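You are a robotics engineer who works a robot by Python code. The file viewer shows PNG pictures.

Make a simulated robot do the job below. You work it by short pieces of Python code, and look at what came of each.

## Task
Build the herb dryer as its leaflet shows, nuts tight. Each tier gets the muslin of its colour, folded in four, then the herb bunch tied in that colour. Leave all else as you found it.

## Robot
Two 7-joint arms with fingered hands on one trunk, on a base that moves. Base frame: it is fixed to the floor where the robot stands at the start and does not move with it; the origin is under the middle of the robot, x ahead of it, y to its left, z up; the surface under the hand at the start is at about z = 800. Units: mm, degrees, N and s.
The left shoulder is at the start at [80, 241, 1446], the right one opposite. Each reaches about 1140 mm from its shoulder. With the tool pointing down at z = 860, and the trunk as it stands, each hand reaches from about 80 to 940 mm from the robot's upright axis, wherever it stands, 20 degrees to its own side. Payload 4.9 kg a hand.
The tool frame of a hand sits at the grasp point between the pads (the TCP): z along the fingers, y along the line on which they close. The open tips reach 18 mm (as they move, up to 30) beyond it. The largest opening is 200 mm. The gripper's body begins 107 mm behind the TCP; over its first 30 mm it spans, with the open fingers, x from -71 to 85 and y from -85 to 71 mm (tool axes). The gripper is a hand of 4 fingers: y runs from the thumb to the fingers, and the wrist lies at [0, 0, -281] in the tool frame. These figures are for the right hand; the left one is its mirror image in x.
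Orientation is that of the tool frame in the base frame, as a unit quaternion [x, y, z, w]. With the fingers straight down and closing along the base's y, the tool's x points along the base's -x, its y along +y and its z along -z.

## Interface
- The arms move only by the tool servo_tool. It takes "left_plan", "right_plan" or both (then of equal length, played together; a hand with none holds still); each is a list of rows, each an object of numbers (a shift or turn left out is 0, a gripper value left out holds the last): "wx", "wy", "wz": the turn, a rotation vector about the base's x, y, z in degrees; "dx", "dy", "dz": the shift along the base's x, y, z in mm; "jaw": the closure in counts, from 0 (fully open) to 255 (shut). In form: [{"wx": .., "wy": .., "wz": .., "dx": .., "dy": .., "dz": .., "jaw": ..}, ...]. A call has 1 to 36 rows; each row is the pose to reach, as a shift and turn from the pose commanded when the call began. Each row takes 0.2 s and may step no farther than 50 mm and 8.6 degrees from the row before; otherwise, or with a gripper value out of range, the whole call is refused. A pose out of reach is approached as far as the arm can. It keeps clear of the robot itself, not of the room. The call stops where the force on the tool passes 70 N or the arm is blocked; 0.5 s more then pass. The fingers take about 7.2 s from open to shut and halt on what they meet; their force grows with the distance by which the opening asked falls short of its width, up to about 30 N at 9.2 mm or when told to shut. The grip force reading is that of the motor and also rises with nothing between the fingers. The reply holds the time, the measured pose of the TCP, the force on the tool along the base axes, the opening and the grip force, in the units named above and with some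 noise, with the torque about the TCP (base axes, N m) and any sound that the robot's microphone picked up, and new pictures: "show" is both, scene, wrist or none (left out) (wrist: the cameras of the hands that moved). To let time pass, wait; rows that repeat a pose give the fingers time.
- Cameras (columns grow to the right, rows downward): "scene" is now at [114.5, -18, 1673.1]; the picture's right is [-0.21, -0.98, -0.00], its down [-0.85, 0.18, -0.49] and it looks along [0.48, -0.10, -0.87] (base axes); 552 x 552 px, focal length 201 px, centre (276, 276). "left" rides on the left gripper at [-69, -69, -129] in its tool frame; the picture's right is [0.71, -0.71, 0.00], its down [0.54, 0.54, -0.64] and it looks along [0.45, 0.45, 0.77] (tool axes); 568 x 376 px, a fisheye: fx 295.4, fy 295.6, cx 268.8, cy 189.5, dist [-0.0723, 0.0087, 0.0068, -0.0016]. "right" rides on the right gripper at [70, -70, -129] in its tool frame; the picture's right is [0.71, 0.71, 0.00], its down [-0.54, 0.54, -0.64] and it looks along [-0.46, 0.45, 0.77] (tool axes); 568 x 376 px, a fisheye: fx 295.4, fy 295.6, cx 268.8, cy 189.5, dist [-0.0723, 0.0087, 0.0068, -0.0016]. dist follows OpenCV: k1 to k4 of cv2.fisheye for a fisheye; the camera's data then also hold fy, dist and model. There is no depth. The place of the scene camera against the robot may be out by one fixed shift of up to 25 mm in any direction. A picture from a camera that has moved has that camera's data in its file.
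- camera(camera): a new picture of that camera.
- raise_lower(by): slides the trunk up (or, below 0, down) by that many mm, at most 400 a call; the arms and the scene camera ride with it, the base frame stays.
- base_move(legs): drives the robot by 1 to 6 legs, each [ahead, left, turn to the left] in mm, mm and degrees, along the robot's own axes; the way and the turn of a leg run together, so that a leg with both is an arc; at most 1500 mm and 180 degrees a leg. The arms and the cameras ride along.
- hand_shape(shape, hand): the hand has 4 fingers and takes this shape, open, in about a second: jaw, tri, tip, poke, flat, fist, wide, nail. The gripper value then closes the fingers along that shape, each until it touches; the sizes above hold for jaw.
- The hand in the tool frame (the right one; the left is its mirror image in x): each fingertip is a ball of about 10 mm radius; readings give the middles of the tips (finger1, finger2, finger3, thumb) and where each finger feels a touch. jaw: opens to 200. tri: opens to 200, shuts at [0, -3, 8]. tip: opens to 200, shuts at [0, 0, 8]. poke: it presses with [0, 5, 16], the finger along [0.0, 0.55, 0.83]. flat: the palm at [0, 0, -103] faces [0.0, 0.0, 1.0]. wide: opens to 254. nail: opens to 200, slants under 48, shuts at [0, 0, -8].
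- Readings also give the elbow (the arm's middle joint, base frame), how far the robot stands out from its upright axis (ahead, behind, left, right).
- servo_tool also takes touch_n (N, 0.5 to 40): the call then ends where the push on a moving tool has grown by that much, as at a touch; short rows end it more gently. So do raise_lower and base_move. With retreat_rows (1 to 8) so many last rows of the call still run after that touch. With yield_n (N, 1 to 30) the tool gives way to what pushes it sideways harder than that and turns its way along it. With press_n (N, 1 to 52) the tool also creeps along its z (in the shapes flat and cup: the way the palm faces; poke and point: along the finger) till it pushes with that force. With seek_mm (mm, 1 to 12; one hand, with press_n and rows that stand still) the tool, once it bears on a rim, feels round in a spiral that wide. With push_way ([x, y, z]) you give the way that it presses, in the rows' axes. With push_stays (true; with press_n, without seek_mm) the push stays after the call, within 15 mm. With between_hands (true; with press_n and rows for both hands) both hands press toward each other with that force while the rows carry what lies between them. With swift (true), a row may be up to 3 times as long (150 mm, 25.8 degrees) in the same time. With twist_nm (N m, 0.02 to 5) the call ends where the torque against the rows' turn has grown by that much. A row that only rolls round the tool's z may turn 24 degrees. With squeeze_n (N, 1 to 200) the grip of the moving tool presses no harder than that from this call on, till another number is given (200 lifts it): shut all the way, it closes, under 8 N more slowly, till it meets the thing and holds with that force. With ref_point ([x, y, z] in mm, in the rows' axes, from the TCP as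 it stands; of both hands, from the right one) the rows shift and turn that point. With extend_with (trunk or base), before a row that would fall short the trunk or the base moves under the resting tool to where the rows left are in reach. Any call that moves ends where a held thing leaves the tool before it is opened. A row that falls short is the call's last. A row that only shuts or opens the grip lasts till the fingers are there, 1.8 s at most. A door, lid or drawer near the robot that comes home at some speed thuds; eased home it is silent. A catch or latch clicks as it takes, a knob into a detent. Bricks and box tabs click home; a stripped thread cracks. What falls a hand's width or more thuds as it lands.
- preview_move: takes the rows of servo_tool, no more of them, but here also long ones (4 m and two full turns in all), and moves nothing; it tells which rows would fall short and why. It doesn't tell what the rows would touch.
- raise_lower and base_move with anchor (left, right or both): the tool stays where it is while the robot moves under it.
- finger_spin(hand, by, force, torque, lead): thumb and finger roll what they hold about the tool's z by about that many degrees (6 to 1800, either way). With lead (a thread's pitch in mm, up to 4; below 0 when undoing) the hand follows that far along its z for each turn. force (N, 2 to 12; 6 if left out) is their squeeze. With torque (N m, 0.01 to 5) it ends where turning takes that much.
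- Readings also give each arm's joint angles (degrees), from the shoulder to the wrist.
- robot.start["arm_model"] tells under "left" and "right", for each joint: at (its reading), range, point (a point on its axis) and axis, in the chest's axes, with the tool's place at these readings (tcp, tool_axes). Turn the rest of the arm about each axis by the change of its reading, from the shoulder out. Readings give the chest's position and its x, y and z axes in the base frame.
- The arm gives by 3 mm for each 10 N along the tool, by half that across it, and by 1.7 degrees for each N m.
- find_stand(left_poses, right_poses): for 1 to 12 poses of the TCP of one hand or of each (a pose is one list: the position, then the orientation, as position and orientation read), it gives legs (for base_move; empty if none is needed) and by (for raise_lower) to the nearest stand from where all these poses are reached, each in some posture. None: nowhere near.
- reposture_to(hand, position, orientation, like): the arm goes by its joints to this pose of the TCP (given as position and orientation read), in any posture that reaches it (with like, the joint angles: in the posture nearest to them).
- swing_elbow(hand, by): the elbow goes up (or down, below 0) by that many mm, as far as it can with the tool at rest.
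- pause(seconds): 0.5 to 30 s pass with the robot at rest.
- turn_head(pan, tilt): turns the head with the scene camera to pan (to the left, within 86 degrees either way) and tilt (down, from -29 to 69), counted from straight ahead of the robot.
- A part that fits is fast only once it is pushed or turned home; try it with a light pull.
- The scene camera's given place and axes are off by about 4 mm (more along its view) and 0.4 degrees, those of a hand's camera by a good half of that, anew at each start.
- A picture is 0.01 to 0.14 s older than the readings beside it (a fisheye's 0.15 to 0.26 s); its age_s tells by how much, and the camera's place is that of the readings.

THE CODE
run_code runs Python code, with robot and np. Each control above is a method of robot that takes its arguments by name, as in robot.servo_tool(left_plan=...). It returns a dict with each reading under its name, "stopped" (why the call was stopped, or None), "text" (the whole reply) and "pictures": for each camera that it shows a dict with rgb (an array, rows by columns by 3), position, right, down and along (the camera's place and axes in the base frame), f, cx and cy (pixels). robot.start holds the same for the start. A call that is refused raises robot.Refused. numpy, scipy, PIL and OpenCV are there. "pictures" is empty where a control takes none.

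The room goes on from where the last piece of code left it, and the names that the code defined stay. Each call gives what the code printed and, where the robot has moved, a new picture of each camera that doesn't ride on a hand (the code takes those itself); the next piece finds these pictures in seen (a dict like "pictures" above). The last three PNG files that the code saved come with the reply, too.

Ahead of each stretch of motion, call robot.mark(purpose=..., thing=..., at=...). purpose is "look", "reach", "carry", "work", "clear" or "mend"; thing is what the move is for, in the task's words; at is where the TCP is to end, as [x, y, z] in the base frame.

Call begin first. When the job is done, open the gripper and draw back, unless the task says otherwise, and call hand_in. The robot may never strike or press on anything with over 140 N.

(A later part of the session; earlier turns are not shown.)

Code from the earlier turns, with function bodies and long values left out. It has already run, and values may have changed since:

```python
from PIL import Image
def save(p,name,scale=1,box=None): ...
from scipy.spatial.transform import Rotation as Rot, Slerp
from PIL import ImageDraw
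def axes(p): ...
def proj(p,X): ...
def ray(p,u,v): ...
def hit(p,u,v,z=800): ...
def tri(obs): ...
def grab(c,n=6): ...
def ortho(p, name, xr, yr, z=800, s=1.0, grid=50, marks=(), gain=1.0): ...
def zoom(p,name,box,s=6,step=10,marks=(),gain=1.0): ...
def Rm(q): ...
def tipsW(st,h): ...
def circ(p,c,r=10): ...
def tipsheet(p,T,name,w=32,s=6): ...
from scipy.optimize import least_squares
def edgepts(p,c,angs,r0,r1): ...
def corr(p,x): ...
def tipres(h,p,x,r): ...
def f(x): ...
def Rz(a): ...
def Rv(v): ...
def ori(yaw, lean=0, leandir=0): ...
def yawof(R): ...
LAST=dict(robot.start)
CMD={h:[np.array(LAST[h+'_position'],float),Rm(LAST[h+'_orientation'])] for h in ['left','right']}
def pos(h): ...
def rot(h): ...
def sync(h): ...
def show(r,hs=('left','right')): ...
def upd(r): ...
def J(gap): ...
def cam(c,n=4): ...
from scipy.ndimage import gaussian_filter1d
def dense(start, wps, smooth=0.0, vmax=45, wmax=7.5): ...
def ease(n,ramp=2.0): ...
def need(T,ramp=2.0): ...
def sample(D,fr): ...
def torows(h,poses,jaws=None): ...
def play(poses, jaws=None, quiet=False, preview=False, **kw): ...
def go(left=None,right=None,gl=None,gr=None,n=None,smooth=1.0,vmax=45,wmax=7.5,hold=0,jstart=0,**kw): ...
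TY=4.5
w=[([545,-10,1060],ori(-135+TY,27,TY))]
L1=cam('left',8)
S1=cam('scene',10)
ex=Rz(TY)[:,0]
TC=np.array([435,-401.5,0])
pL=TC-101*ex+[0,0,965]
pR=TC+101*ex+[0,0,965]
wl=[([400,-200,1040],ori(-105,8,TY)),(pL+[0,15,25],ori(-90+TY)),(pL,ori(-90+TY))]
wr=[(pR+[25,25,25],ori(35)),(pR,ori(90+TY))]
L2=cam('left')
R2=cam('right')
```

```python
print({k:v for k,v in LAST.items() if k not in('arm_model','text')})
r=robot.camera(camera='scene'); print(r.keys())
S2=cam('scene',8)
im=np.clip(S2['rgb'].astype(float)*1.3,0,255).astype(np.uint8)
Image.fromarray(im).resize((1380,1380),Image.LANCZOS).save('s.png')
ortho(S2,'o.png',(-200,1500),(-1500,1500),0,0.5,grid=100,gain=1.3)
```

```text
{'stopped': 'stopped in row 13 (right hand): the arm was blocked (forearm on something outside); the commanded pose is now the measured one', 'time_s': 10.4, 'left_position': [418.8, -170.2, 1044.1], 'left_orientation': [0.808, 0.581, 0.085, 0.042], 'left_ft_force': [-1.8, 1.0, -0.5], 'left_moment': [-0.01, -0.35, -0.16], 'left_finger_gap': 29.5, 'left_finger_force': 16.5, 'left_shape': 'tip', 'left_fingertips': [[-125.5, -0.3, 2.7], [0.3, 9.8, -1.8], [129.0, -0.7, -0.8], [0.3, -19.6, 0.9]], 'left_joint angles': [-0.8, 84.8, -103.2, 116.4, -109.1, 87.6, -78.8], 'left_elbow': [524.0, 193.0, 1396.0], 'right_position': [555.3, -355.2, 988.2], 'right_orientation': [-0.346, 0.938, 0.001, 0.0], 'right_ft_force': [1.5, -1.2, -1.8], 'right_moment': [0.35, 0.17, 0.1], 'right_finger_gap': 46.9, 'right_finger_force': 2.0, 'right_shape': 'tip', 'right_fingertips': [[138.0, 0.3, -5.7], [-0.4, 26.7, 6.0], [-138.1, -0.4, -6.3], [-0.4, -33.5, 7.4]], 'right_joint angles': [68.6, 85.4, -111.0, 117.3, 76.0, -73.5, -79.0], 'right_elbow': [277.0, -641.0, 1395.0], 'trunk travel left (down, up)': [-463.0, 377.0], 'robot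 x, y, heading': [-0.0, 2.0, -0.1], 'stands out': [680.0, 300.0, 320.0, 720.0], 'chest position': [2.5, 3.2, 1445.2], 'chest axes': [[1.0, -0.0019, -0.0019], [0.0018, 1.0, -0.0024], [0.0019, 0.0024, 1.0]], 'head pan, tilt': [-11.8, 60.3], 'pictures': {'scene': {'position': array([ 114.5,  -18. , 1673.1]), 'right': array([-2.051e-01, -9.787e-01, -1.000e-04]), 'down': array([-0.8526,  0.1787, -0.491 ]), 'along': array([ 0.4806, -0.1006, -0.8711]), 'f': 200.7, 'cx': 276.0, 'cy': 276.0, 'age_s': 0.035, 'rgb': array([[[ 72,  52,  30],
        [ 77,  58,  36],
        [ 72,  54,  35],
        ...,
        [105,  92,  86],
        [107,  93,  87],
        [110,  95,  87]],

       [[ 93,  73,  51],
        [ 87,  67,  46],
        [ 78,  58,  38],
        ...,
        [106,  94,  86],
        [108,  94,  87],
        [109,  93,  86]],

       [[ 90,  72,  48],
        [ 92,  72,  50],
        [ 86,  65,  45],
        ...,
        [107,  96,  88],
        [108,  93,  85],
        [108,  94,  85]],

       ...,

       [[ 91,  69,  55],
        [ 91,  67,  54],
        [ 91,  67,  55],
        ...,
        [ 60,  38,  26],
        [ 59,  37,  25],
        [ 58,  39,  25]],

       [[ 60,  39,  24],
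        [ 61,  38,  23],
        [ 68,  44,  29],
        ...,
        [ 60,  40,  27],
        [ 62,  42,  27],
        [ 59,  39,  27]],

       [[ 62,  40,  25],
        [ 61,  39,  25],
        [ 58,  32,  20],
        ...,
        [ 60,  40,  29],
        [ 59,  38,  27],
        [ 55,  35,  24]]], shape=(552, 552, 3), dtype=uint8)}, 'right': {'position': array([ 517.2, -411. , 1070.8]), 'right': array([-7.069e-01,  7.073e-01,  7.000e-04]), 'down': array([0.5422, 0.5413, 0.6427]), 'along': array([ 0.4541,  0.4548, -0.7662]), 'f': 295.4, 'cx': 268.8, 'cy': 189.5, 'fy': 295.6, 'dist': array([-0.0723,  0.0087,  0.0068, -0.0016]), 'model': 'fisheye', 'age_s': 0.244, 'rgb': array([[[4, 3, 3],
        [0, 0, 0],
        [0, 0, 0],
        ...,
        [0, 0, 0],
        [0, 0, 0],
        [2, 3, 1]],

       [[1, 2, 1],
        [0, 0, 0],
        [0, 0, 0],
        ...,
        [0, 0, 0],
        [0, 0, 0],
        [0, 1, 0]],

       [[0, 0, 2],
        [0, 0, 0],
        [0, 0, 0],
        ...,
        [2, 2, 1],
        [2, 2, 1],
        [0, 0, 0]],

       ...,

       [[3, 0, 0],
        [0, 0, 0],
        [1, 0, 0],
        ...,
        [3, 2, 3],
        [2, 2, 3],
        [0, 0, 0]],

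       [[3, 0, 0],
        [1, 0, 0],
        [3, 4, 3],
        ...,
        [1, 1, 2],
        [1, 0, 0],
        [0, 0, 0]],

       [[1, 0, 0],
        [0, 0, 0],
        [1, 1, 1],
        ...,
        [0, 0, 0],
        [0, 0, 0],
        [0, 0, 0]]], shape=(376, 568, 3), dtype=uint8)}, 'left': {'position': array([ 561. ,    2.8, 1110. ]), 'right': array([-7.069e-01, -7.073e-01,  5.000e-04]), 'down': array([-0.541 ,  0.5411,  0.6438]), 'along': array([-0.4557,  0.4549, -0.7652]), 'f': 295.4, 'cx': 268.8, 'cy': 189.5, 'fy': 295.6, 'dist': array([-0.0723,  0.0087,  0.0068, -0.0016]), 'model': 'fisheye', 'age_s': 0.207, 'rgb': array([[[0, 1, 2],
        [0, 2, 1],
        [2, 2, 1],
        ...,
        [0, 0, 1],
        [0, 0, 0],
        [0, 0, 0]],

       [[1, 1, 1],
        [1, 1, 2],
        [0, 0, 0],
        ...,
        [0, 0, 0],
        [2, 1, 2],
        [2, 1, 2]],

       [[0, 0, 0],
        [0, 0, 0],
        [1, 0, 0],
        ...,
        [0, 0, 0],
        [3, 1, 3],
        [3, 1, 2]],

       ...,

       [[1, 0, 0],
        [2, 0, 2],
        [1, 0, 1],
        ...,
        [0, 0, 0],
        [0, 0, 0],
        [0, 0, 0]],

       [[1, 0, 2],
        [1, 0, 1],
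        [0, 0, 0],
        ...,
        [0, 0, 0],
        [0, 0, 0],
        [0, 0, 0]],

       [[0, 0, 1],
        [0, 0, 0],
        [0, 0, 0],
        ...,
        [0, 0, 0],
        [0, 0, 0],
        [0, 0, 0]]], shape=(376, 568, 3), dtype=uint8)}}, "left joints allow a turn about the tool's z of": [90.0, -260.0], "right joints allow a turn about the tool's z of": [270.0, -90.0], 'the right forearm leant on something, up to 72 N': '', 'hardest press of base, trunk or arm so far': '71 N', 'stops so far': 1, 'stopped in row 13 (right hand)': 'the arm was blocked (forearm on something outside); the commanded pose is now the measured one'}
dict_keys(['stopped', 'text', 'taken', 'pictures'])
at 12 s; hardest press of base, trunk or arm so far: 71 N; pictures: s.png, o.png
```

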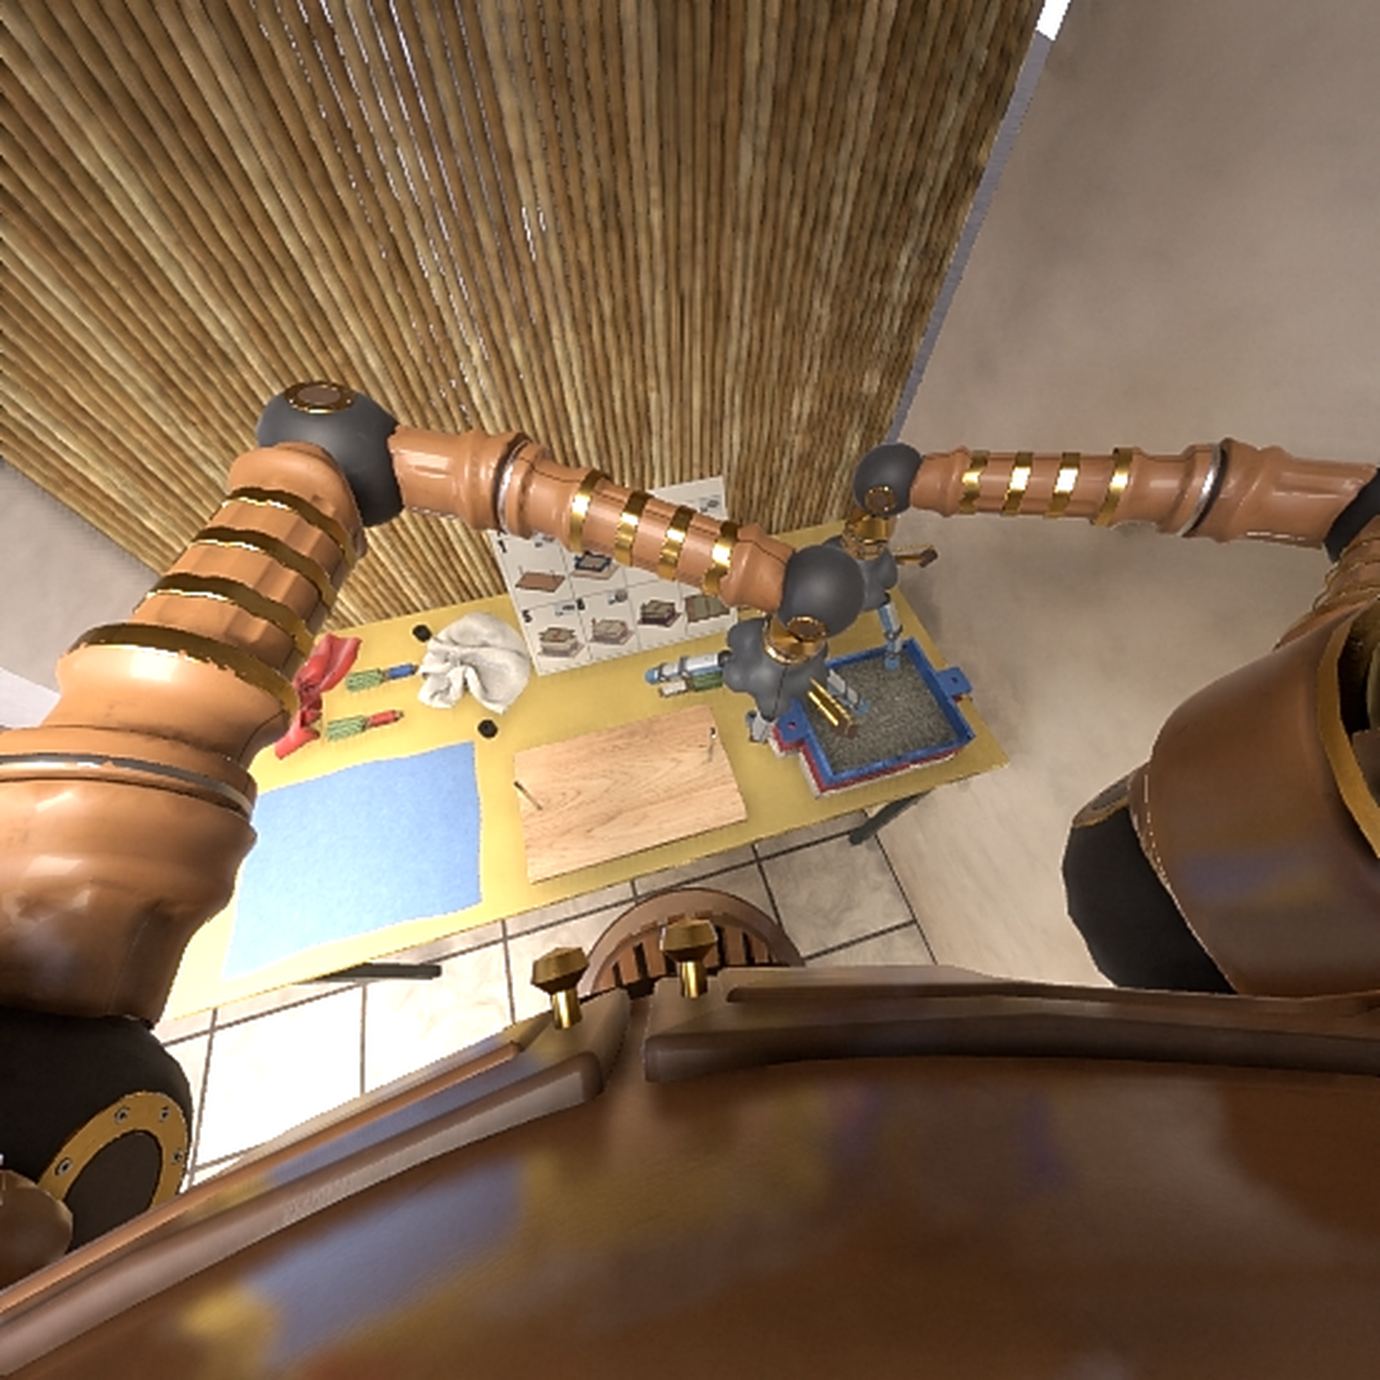

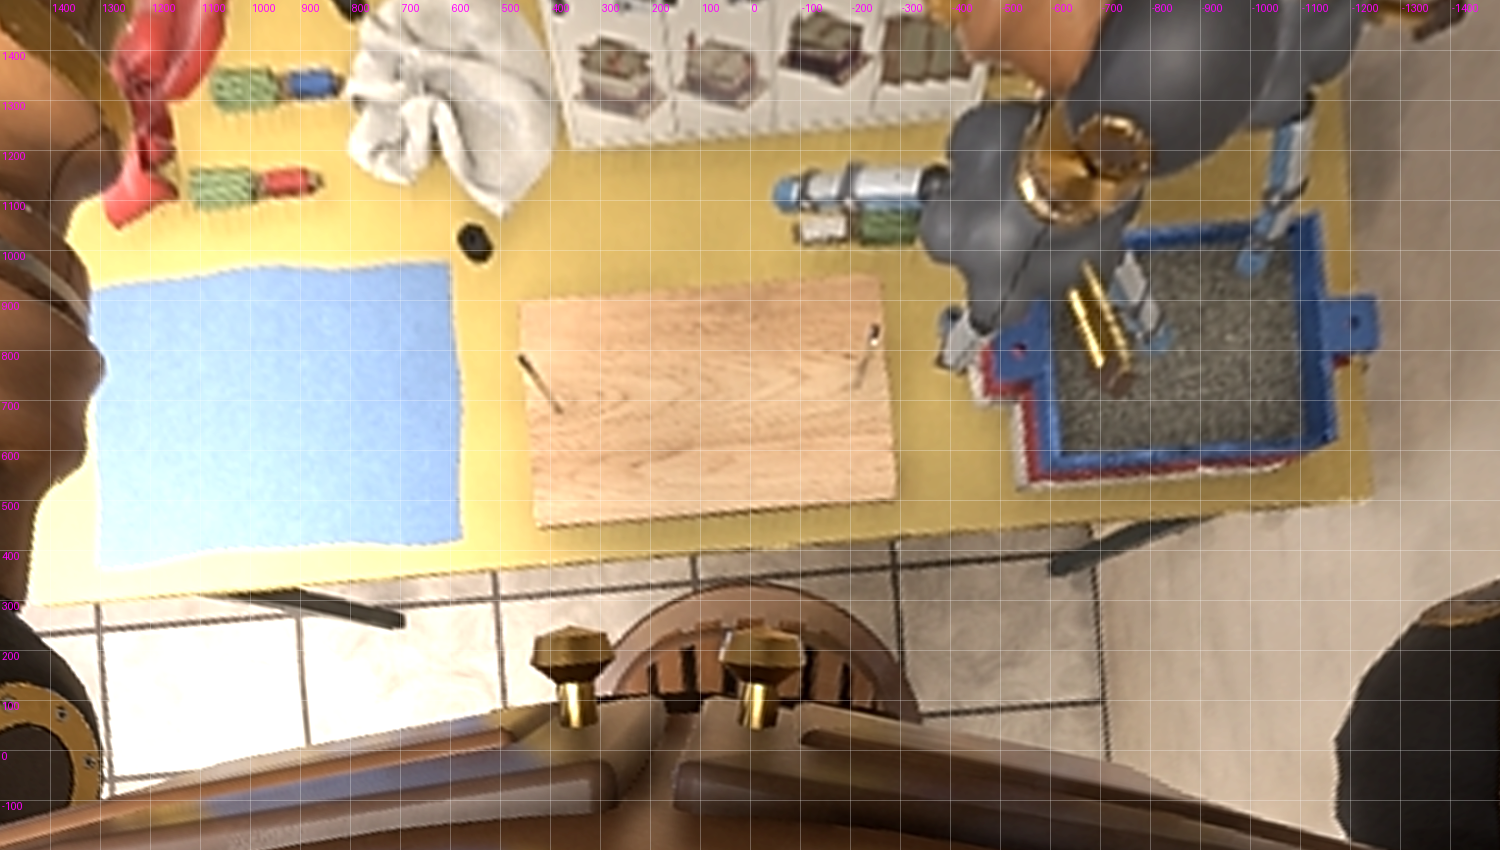

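```python
LAST.pop('pictures',None); LAST.pop('arm_model',None)
_show=show
def show(r,hs=('left','right')):
    print('t',r.get('time_s'),'stopped:',r.get('stopped'),'base',r.get('robot x, y, heading'),'chest z',r.get('chest position',[0,0,0])[2])
    for h in hs:
        if h+'_position' in r:
            R=Rm(r[h+'_orientation'])
            print(' ',h,r[h+'_position'],'yaw %.1f'%yawof(R),'z',R[:,2].round(3),'F',r[h+'_ft_force'],'gap',r[h+'_finger_gap'],'gf',r[h+'_finger_force'],'elb',r[h+'_elbow'],'J',np.round(r[h+'_joint angles']).astype(int).tolist())
    known=('time_s','left_','right_','trunk travel','robot x','stands out','chest ','head pan','hardest','stops so far','left joints allow','right joints allow')
    for ln in r['text'].split('\n'):
        if not ln.startswith(known) or 'touch' in ln: print('   >',ln)
robot.mark(purpose='mend',thing='room for the right elbow',at=list(pos('right')))
r=upd(robot.base_move(legs=[[-7,90,0]],anchor='both')); show(r); sync('left'); sync('right')
print(r['left_fingertips'],r['right_fingertips'])
```

```text
t 14.2 stopped: None base [-9.1, 87.0, -0.2] chest z 1443.9
  left [420.1, -176.1, 1043.1] yaw -109.0 z [ 0.183  0.036 -0.982] F [-2.1, 2.2, 0.2] gap 42.4 gf 0.1 elb [501.0, 202.0, 1395.0] J [-11, 85, -101, 103, -107, 87, -82]
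  right [554.4, -346.5, 985.1] yaw 40.5 z [-0.003  0.008 -1.   ] F [0.6, 0.8, -0.7] gap 42.1 gf 0.1 elb [230.0, -571.0, 1404.0] J [74, 87, -111, 113, 78, -72, -89]
   > the right forearm leant on something, up to 48 N
[[-145.3, -0.3, -12.2], [0.2, 30.9, 8.1], [145.4, 0.2, -13.2], [0.4, -31.0, 8.2]] [[145.9, -0.6, -13.6], [-0.7, 30.6, 9.6], [-145.9, 0.0, -13.0], [0.5, -31.1, 7.5]]
at 14 s; hardest press of base, trunk or arm so far: 71 N; pictures: scene
```

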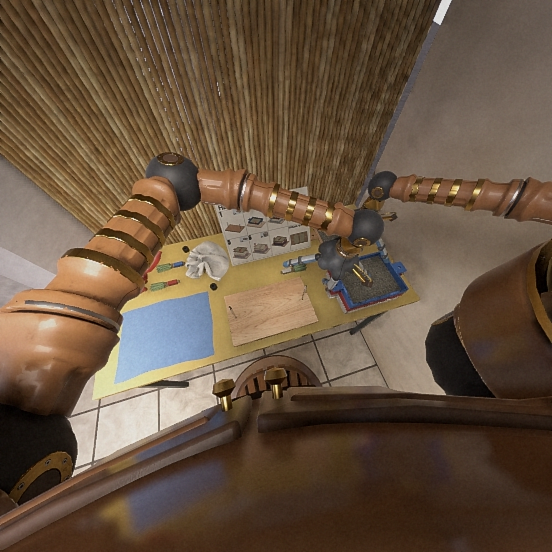

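```python
robot.mark(purpose='reach',thing='blue tier',at=list(pL-[0,0,75]))
wl=[(pL+[0,25,30],ori(-90+TY)),(pL,ori(-90+TY))]
wr=[(pR+[5,10,12],ori(75)),(pR,ori(90+TY))]
go(left=wl,right=wr,preview=True)
go(left=wl,right=wr,hold=1)
L2=cam('left'); R2=cam('right')
save(L2,'l.png',2.5); save(R2,'r.png',2.5)
```

```text
every row is in reach
left fingertips at the last pose, as now bent (base frame): [[346.0, -554.0, 977.0], [365.0, -407.0, 957.0], [323.0, -264.0, 978.0], [303.0, -412.0, 957.0]]
right fingertips at the last pose, as now bent (base frame): [[546.0, -538.0, 979.0], [505.0, -395.0, 958.0], [523.0, -247.0, 979.0], [566.0, -390.0, 958.0]]
t 17.3 stopped: None base [-9.1, 86.9, -0.2] chest z 1445.0
  left [335.1, -410.1, 965.0] yaw -85.7 z [-0.     0.003 -1.   ] F [-1.6, 2.1, -1.0] gap 42.4 gf 0.1 elb [358.0, -0.0, 1334.0] J [-44, 76, -94, 55, -100, 79, -76]
  right [534.7, -392.6, 965.7] yaw 94.3 z [-0.     0.003 -1.   ] F [2.0, 1.2, -2.1] gap 42.1 gf 0.0 elb [208.0, -581.0, 1426.0] J [77, 90, -116, 112, 79, -66, -147]
at 17 s; hardest press of base, trunk or arm so far: 71 N; pictures: scene, l.png, r.png
```

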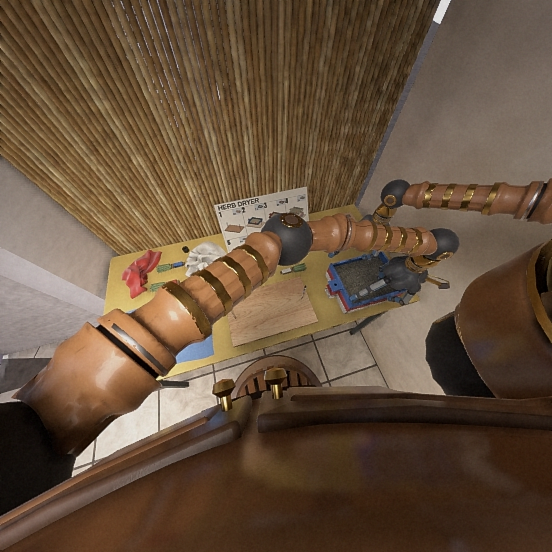

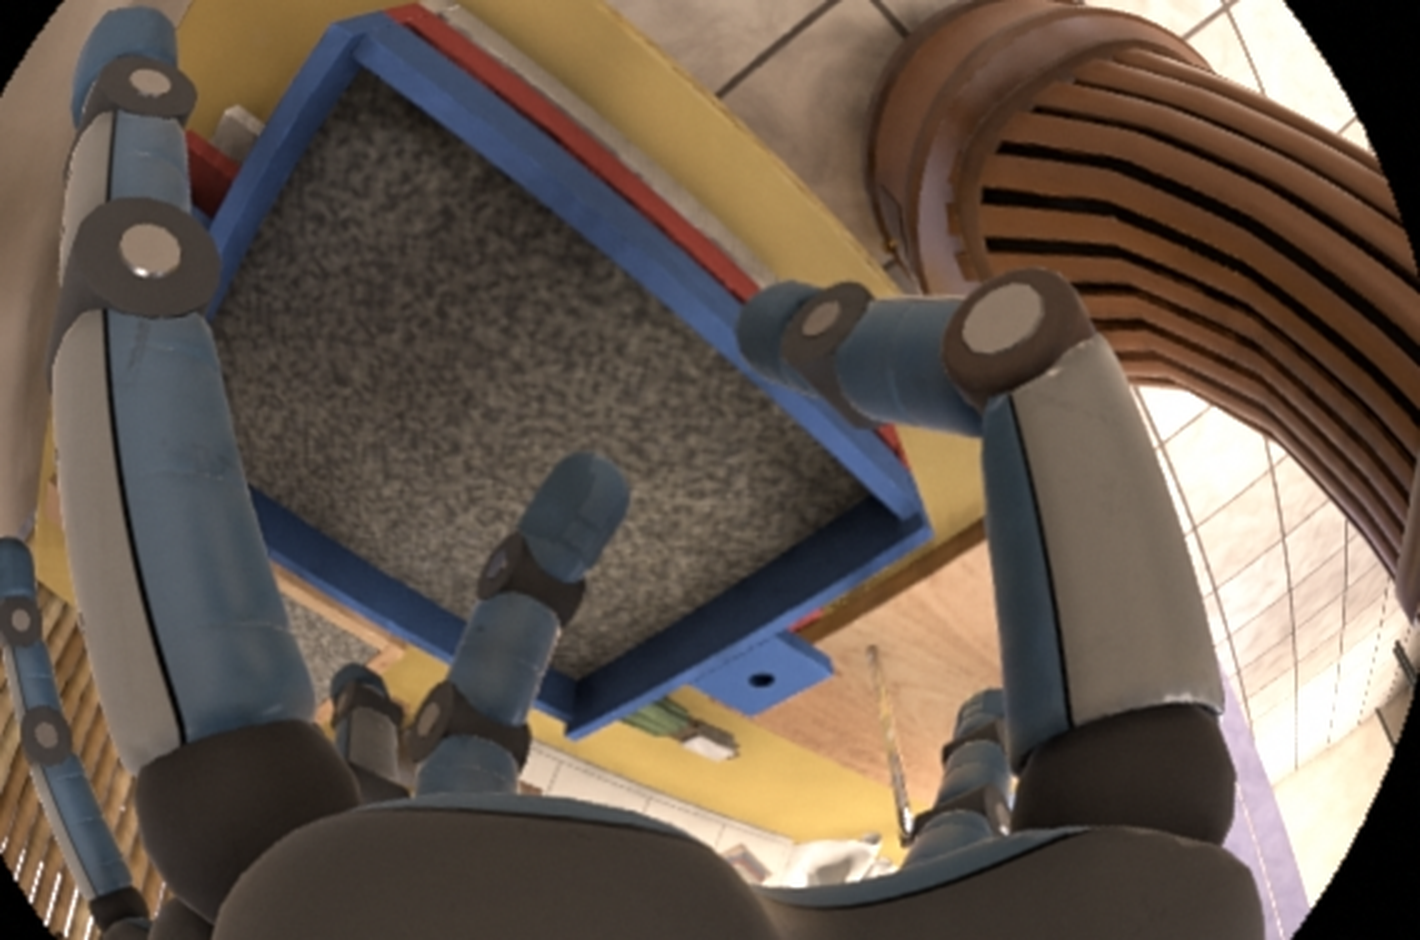

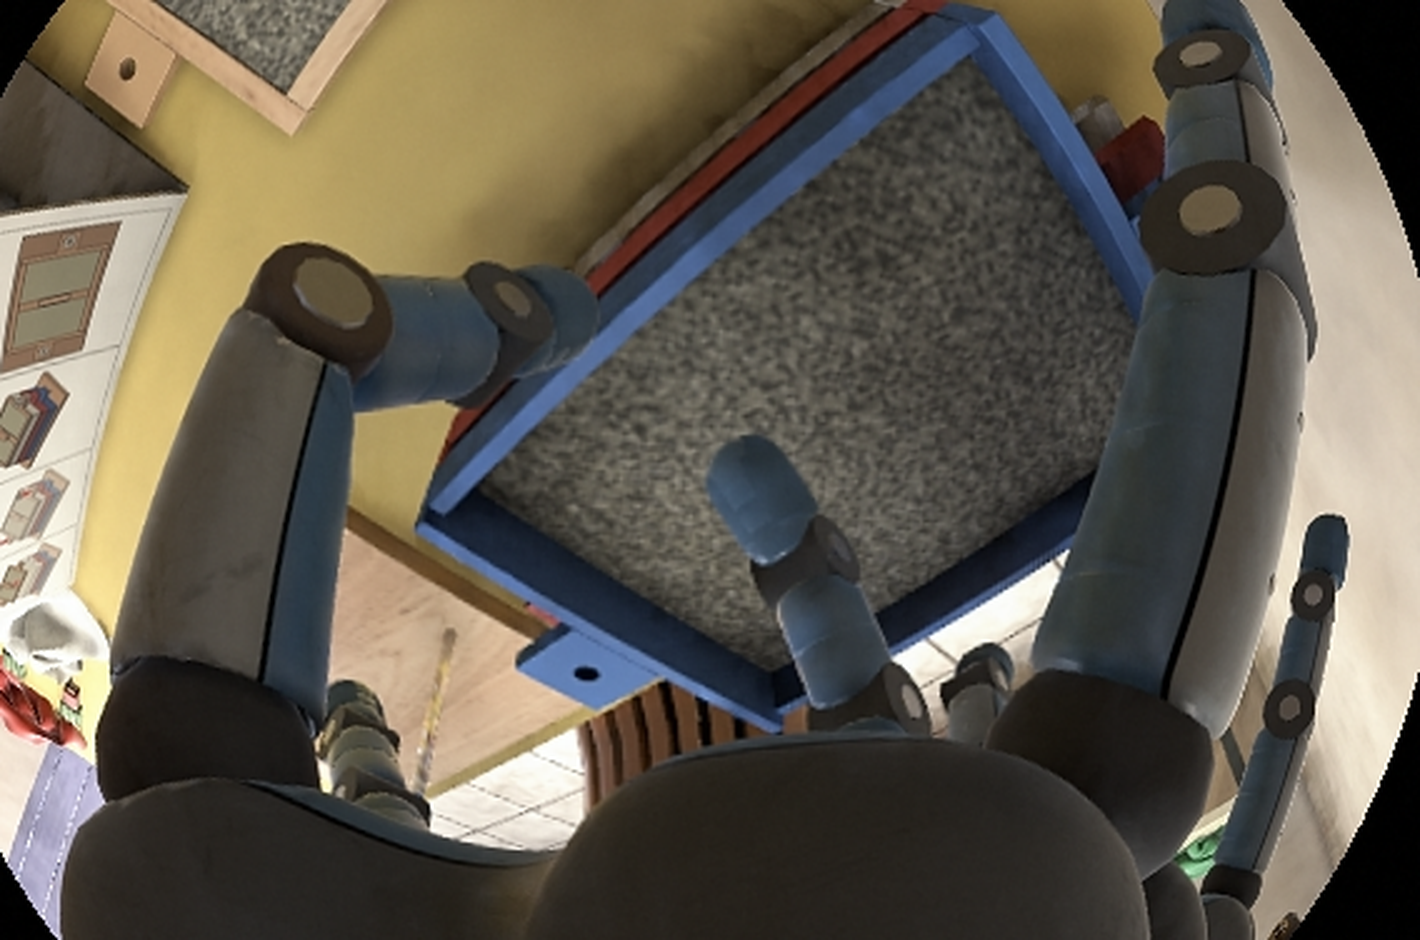

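```python
print('hole L',tri([(L2,762/2.5-.3,680/2.5-.3),(R2,588/2.5-.3,673/2.5-.3)]))
print('near-left top',tri([(L2,932/2.5-.3,535/2.5-.3),(R2,783/2.5-.3,735/2.5-.3)]))
print('far-left top',tri([(L2,566/2.5-.3,738/2.5-.3),(R2,416/2.5-.3,532/2.5-.3)]))
print('rodR bot',tri([(L2,872/2.5-.3,647/2.5-.3),(R2,450/2.5-.3,630/2.5-.3)]))
def tray_edges(c,yaw,ztop,L=130,W=105,hl=8):
    R=Rz(yaw); E=[]
    def seg(a,b): E.append(np.linspace(R@np.array(a,float),R@np.array(b,float),40)+[c[0],c[1],ztop])
    for s in (1,-1):
        seg([-W,s*L,0],[W,s*L,0]); seg([-W,s*(L-8),0],[W,s*(L-8),0])
        seg([s*W,-L+8,-hl],[s*W,L-8,-hl]); seg([s*(W-8),-L+8,-hl],[s*(W-8),L-8,-hl])
        t=np.linspace(0,2*np.pi,20); E.append(np.stack([6*np.cos(t),s*151.3+6*np.sin(t),0*t],-1)@R.T+[c[0],c[1],ztop])
    return np.vstack(E)
def overlay(p,X,name,s=3,box=(0,0,568,376),gain=1.0):
    I=zoom(p,None,box,s,0,gain=gain); d=ImageDraw.Draw(I)
    for u,v in proj(p,X):
        a,b=(u-box[0])*s,(v-box[1])*s; d.ellipse([a-1,b-1,a+1,b+1],fill=(0,255,0))
    I.save(name)
E=tray_edges([435,-401.5],TY,908)
overlay(L2,E,'l.png',4,(60,0,420,320),1.3); overlay(R2,E,'r.png',4,(140,0,500,320),1.3)
```

```text
hole L (array([ 421.25678812, -251.42199038,  906.51564277]), array([0.3, 0.3]))
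near-left top (array([ 318.87888753, -287.09452676,  909.83334444]), array([0.4, 0.4]))
far-left top (array([ 527.70489187, -270.01967896,  908.54325967]), array([1.9, 1.9]))
rodR bot (array([ 420.90984182, -114.34989707,  815.13711572]), array([0., 0.]))
at 17 s; hardest press of base, trunk or arm so far: 71 N; pictures: l.png, r.png
```

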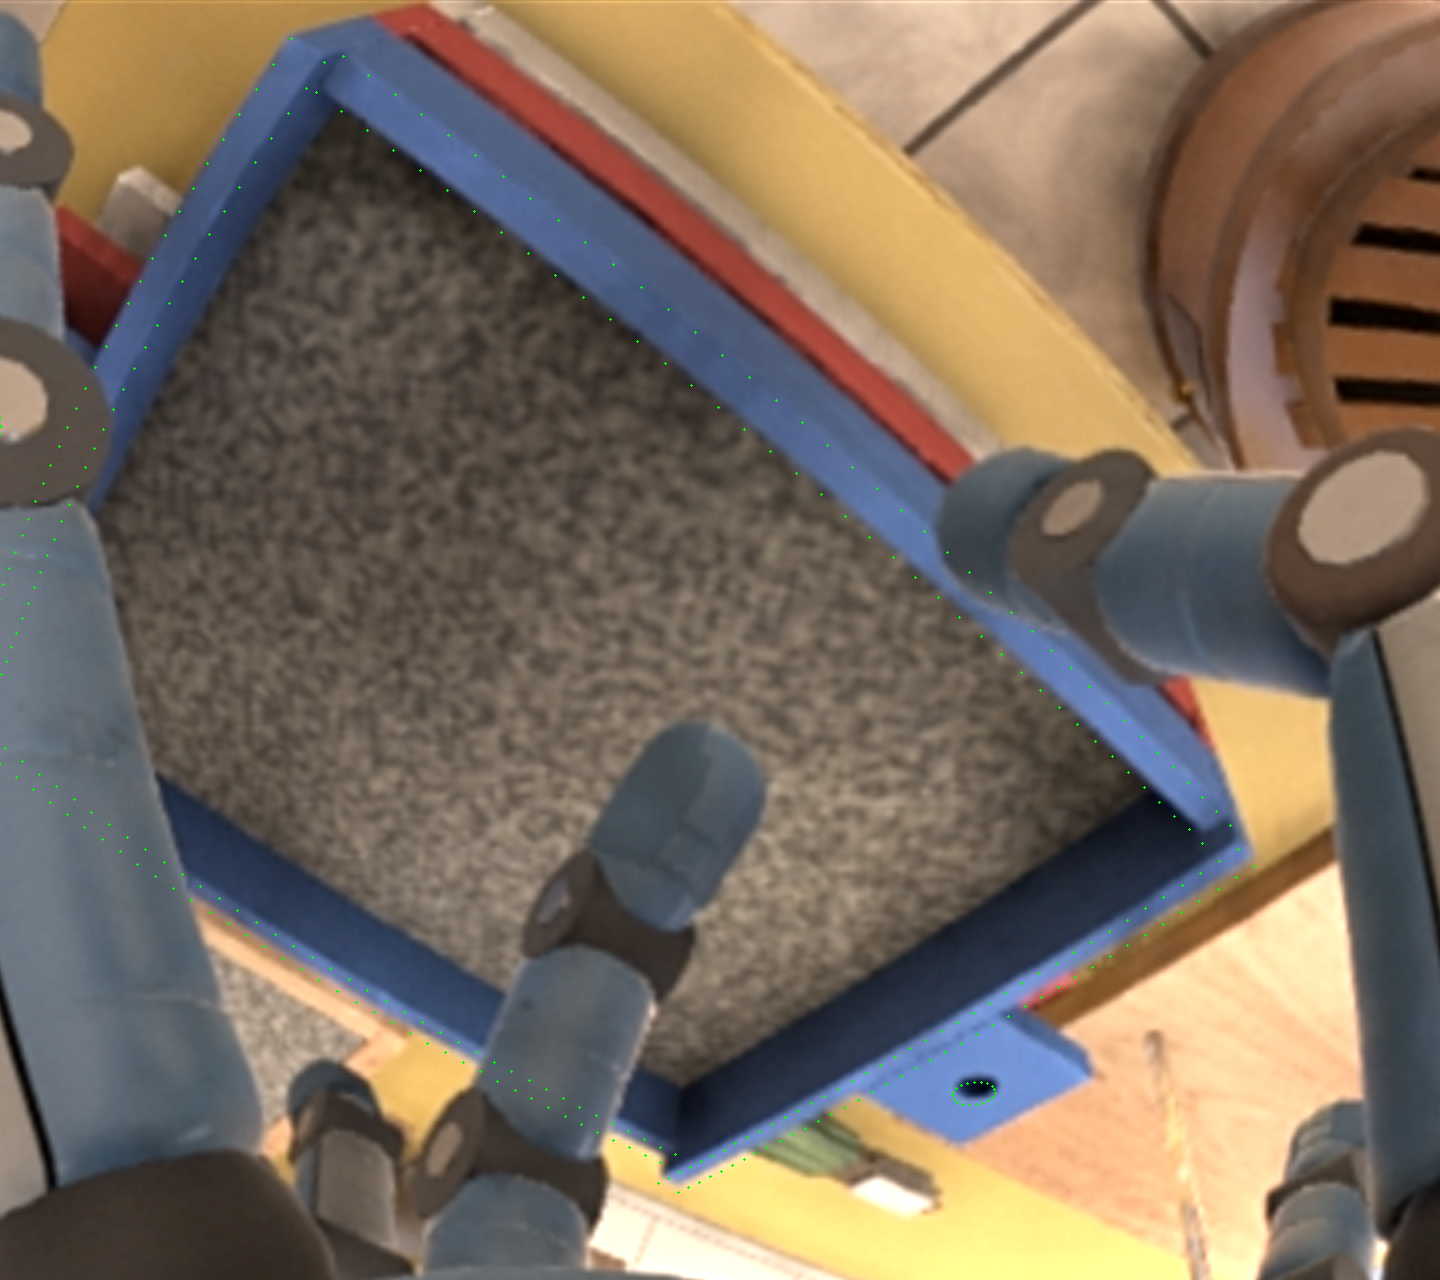

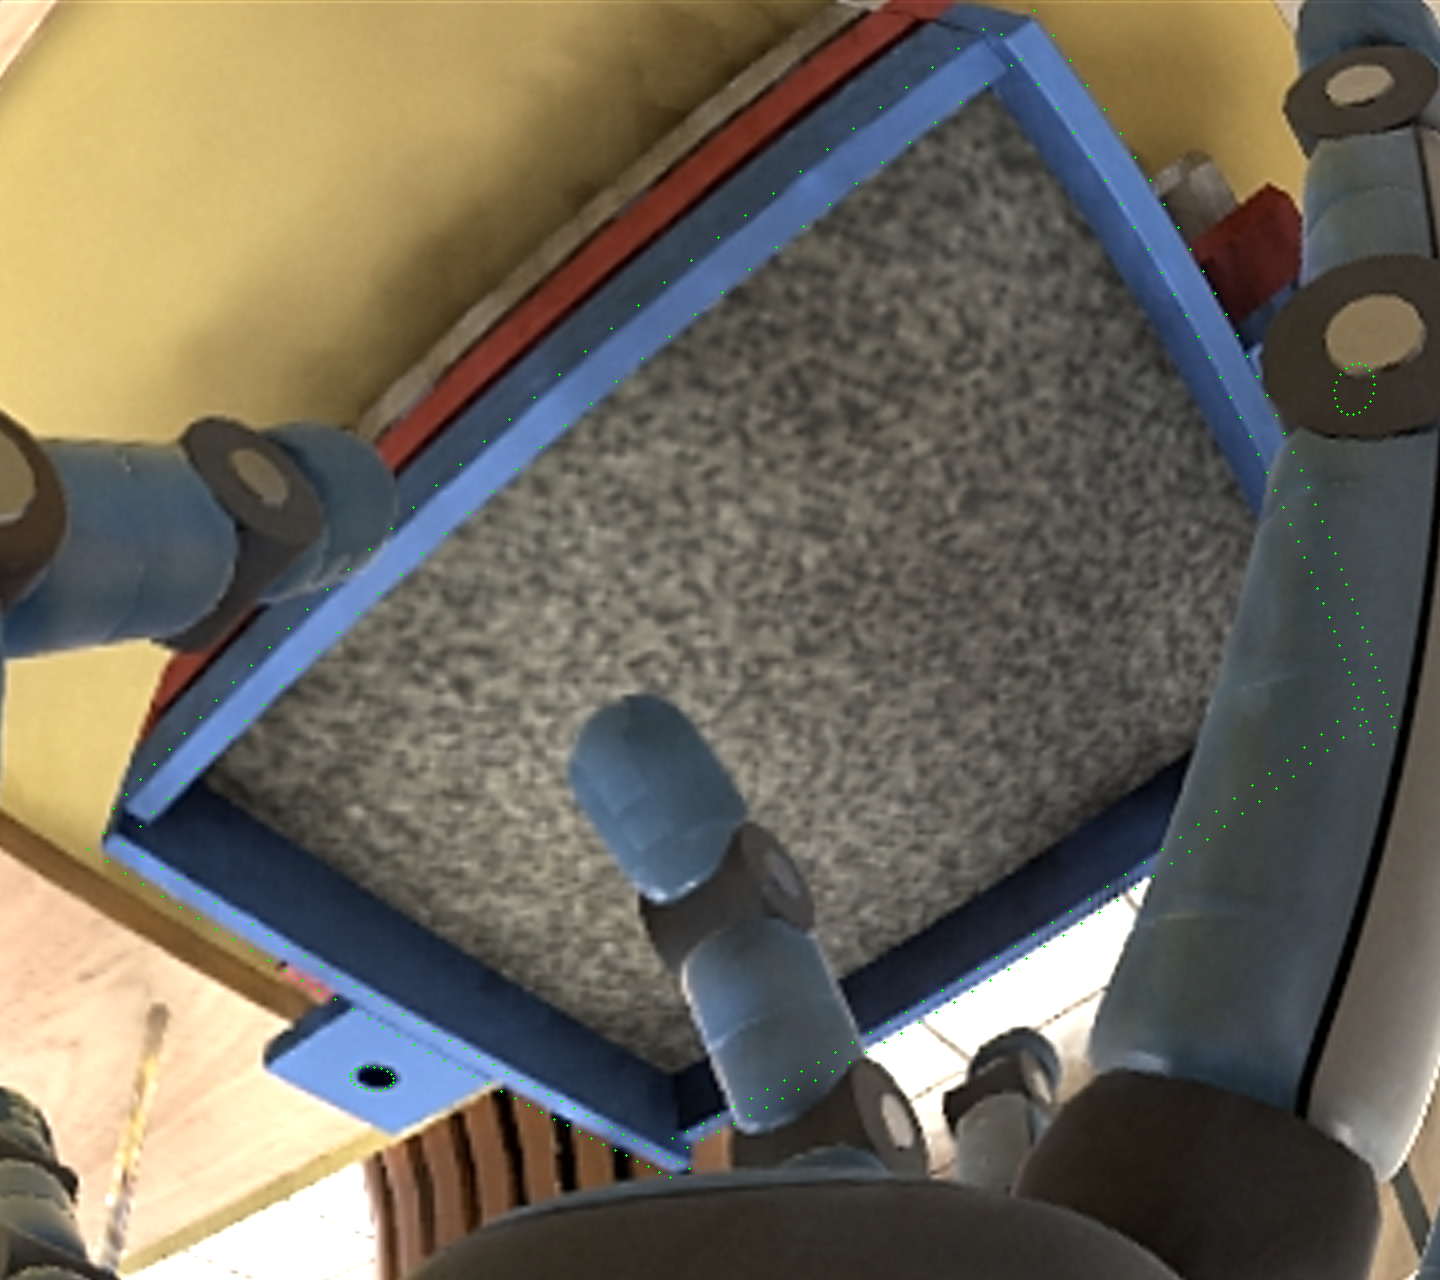

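```python
def fit_tray(obs,x0,free):
    # x = cx,cy,ztop,yaw,L,W,hl,H,roll,pitch
    def pt(x,k):
        L,W,hl,H=x[4:8]
        loc={'nr':[-W,-L,0],'nl':[-W,L,0],'fr':[W,-L,0],'fl':[W,L,0],'hl':[0,H,-0.5],'hr':[0,-H,-0.5],
             'inr':[-W+8,-L+8,-hl],'inl':[-W+8,L-8,-hl],'ifr':[W-8,-L+8,-hl],'ifl':[W-8,L-8,-hl]}[k]
        return Rz(x[3])@Rv([x[8],x[9],0])@np.array(loc)+x[:3]
    def full(y):
        x=np.array(x0,float); x[free]=y; return x
    f=lambda y: np.concatenate([proj(p,pt(full(y),k))-uv for p,k,uv in obs])
    s=least_squares(f,np.array(x0,float)[free]); x=full(s.x)
    print(x.round(2),'res',s.fun.round(1)); return x,{k:pt(x,k).round(1) for k in('hl','hr')}
obs=[(L2,'nr',(132.5,9.5)),(L2,'nl',(372.5,214)),(L2,'fl',(228.8,295.8)),(L2,'hl',(303.8,271.8)),(L2,'inr',(141.3,22)),(L2,'inl',(361.3,208)),
     (R2,'fr',(398,5)),(R2,'fl',(166.5,212.5)),(R2,'nl',(311.3,293)),(R2,'hl',(234,269.3)),(R2,'ifr',(390.8,18)),(R2,'ifl',(175.8,205))]
xT,hh=fit_tray(obs,[435,-401.5,908,4.5,130,105,8,151.3,0,0],[0,1,2,3,4,5,6,7]); print(hh)
print('floor corner', tri([(L2,60+683/4,1088/4),(R2,140+206/4,767/4)]), tri([(L2,60+1153/4,795/4),(R2,140+675/4,1075/4)]))
```

```text
[ 433.97 -402.55  907.62    4.75  128.24  104.89    8.79  151.59    0.
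    0.  ] res [ 1.3 -0.1  0.9 -0.3  0.3  1.   0.5  0.2 -0.7  0.7 -1.3 -0.6 -0.3 -0.7
 -1.6 -0.6 -1.1  0.5  0.7  0.2  0.7 -0.2  2.3  0.5]
{'hl': array([ 421.4, -251.5,  907.1]), 'hr': array([ 446.5, -553.6,  907.1])}
floor corner (array([ 514.02704104, -280.19869275,  879.62908276]), array([1.7, 1.7])) (array([ 335.50689525, -294.42948131,  882.5513419 ]), array([1., 1.]))
at 17 s; hardest press of base, trunk or arm so far: 71 N; pictures: none, as the robot has not moved
```

```python
def tray_poses(c,yaw,z):
    e=Rz(yaw)[:,0]; c=np.array([c[0],c[1],z],float)
    return (c-100.9*e,ori(-90+yaw)),(c+100.9*e,ori(90+yaw))
a,b=tray_poses([434,-402.5],4.75,900.5)
robot.mark(purpose='reach',thing='blue tier',at=list(a[0]))
r=go(left=[a],right=[b],gl=30,gr=30,vmax=14,hold=1)
r=go(left=[a],right=[b],gl=0,gr=0,n=1,hold=5,squeeze_n=18)
print(r['left_fingertips'],r['right_fingertips'])
L3=cam('left'); R3=cam('right')
E=tray_edges([434,-402.5],4.75,907.6,128.2,105,8.8)
overlay(L3,E,'l.png',2.5,gain=1.3); overlay(R3,E,'r.png',2.5,gain=1.3)
```

```text
t 19.2 stopped: None base [-9.1, 86.9, -0.2] chest z 1444.7
  left [333.8, -410.8, 899.9] yaw -85.2 z [-0.     0.003 -1.   ] F [-1.3, 0.9, -1.4] gap 28.6 gf 0.1 elb [332.0, -9.0, 1303.0] J [-47, 72, -95, 47, -100, 74, -79]
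  right [533.6, -393.0, 901.5] yaw 94.7 z [ 0. -0. -1.] F [2.6, 1.5, -1.1] gap 30.1 gf 0.0 elb [215.0, -574.0, 1382.0] J [76, 85, -120, 108, 74, -63, -148]
t 21.7 stopped: None base [-9.1, 86.9, -0.2] chest z 1444.7
  left [333.3, -411.2, 899.8] yaw -85.2 z [-0.002  0.004 -1.   ] F [-4.1, 0.9, -1.0] gap 4.1 gf 18.4 elb [331.0, -10.0, 1303.1] J [-47, 72, -95, 47, -100, 74, -79]
  right [534.2, -393.1, 901.4] yaw 94.7 z [ 0.    -0.003 -1.   ] F [4.6, 1.3, -1.8] gap 4.0 gf 18.1 elb [216.0, -574.0, 1382.0] J [76, 85, -120, 108, 74, -63, -147]
   > left_touch: [[-130.0, 0.2, -10.0], [0.0, 4.4, 6.9], [129.0, -0.1, -9.4], [-0.3, -4.3, 8.5]]
   > right_touch: [[131.0, 0.2, -6.4], [0.2, 1.9, 8.7], [-130.5, -0.3, -8.2], [-0.4, -5.8, 8.4]]
[[-140.5, -0.4, -7.6], [0.2, 11.5, 7.2], [140.2, 0.2, -7.4], [0.2, -9.6, 8.1]] [[138.7, 0.4, -7.4], [0.3, 9.7, 7.6], [-139.7, -0.3, -7.6], [0.2, -11.8, 8.2]]
at 22 s; hardest press of base, trunk or arm so far: 71 N; pictures: scene, l.png, r.png
```

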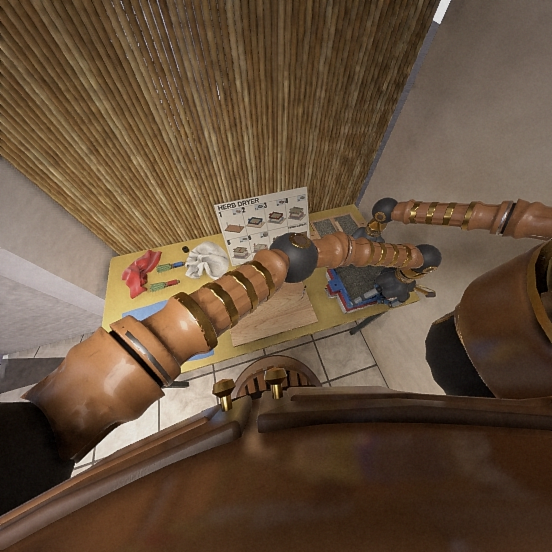

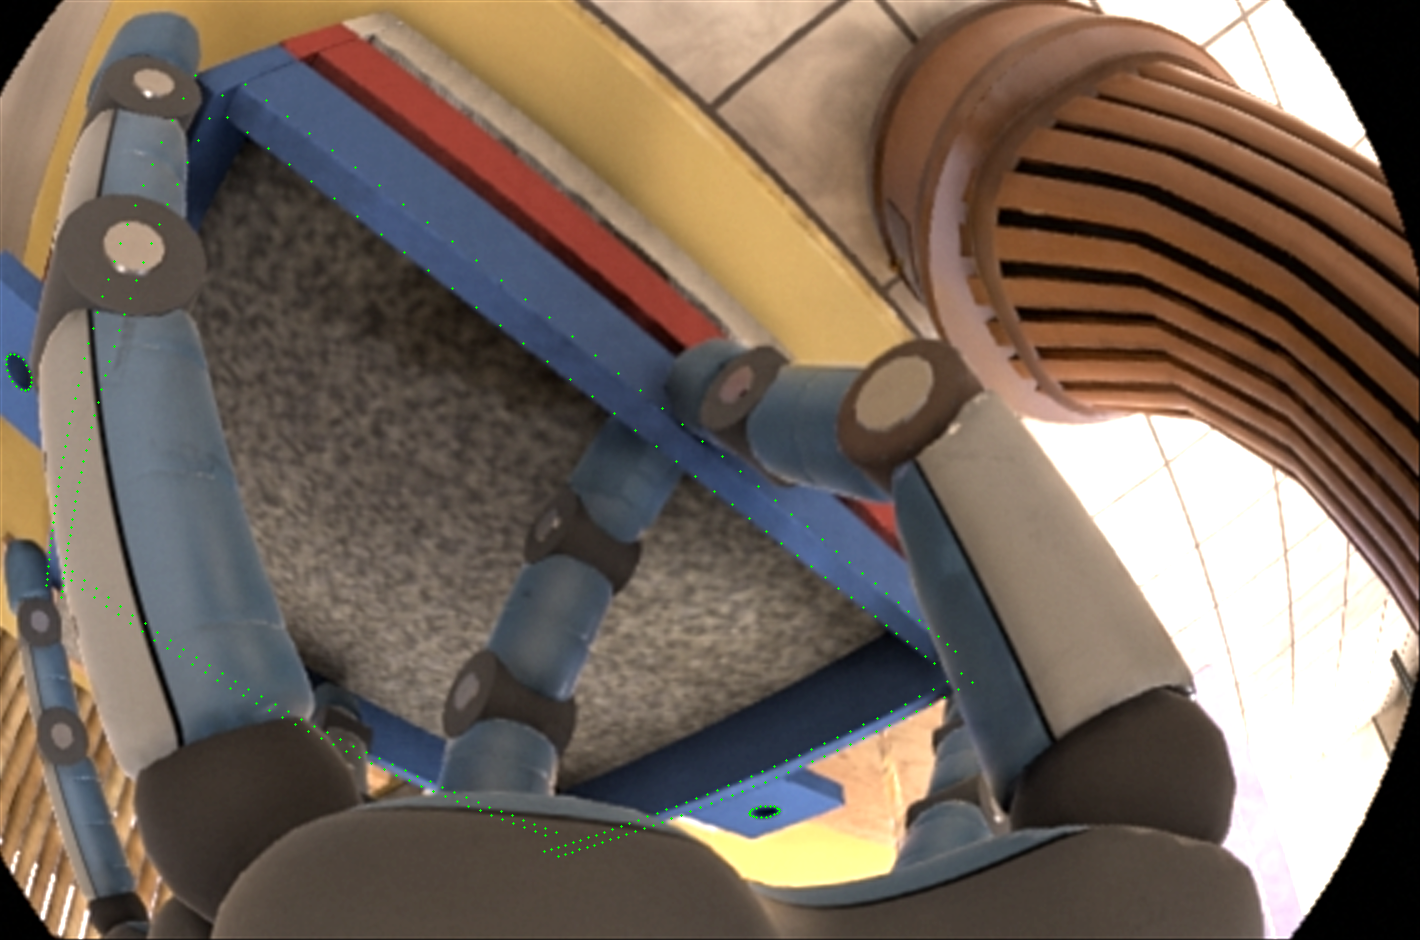

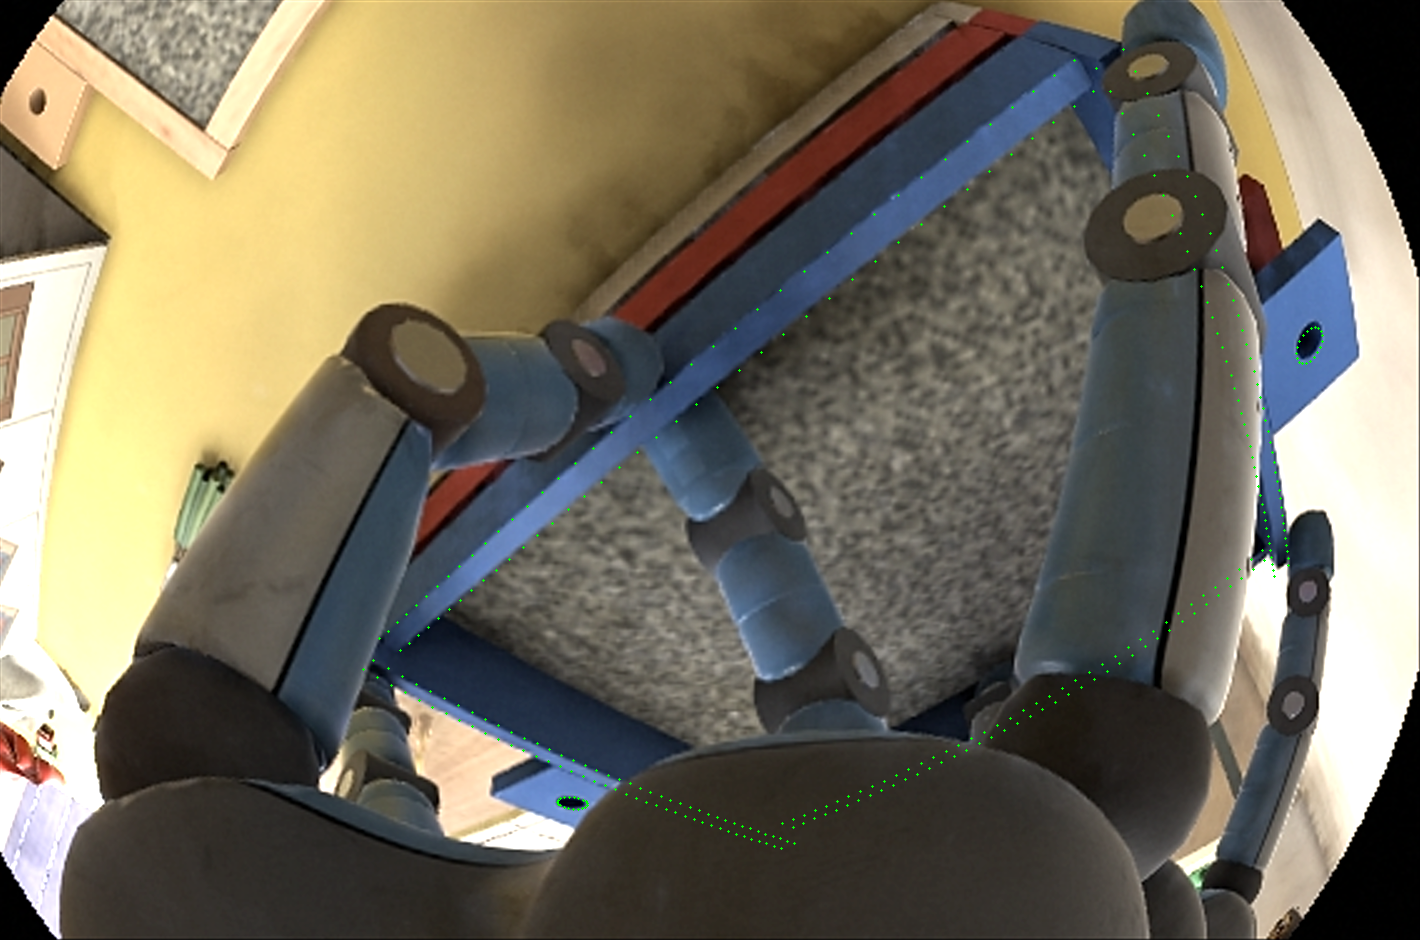

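```python
ROD={'l':np.array([396.7,188.2,950]),'r':np.array([420.9,-113.6,950])}
def carry2(cs,**kw):
    wl=[];wr=[]
    for c,yaw,z in cs:
        a,b=tray_poses(c,yaw,z); wl.append(a); wr.append(b)
    return go(left=wl,right=wr,**kw)
DC=np.array([408.8,37.3]); DY=4.6
robot.mark(purpose='carry',thing='blue tier',at=[308,29,845])
cs=[([434,-402.5],4.75,1005),(DC+[3,-40],DY,1005),(DC,DY,995),(DC,DY,966)]
carry2(cs,preview=True,smooth=0.6,vmax=38)
r=carry2(cs,smooth=0.6,vmax=38,hold=1)
L4=cam('left'); R4=cam('right')
def rodline(): return np.vstack([np.linspace(v,v-[0,0,134],15) for v in ROD.values()])
E=np.vstack([tray_edges(DC,DY,907.6+65.5,128.2,105,8.8),rodline()])
overlay(L4,E,'l.png',2.5,gain=1.2); overlay(R4,E,'r.png',2.5,gain=1.2)
```

```text
every row is in reach
left fingertips at the last pose, as now bent (base frame): [[320.0, -110.0, 974.0], [319.0, 30.0, 959.0], [297.0, 169.0, 974.0], [298.0, 28.0, 958.0]]
right fingertips at the last pose, as now bent (base frame): [[520.0, -92.0, 974.0], [500.0, 46.0, 959.0], [497.0, 186.0, 975.0], [521.0, 47.0, 959.0]]
t 25.6 stopped: None base [-9.1, 86.8, -0.2] chest z 1444.5
  left [308.1, 29.3, 966.2] yaw -85.2 z [-0.     0.003 -1.   ] F [-2.3, 0.6, 0.3] gap 4.0 gf 18.6 elb [500.0, 387.0, 1320.0] J [13, 76, -114, 132, -117, 83, -51]
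  right [508.3, 47.0, 967.7] yaw 94.6 z [ 0.    -0.006 -1.   ] F [3.0, 0.9, -1.4] gap 3.9 gf 18.4 elb [464.0, -351.0, 1350.0] J [32, 80, -110, 118, 71, -78, -95]
   > left_touch: [[-129.5, -0.2, -9.3], [-0.6, 4.5, 7.1], [129.5, 0.4, -9.4], [-0.4, -4.1, 7.2]]
   > right_touch: [[129.6, 0.2, -5.9], [0.2, 2.2, 8.6], [-129.7, -0.3, -7.9], [-0.4, -5.9, 8.1]]
at 26 s; hardest press of base, trunk or arm so far: 71 N; pictures: scene, l.png, r.png
```

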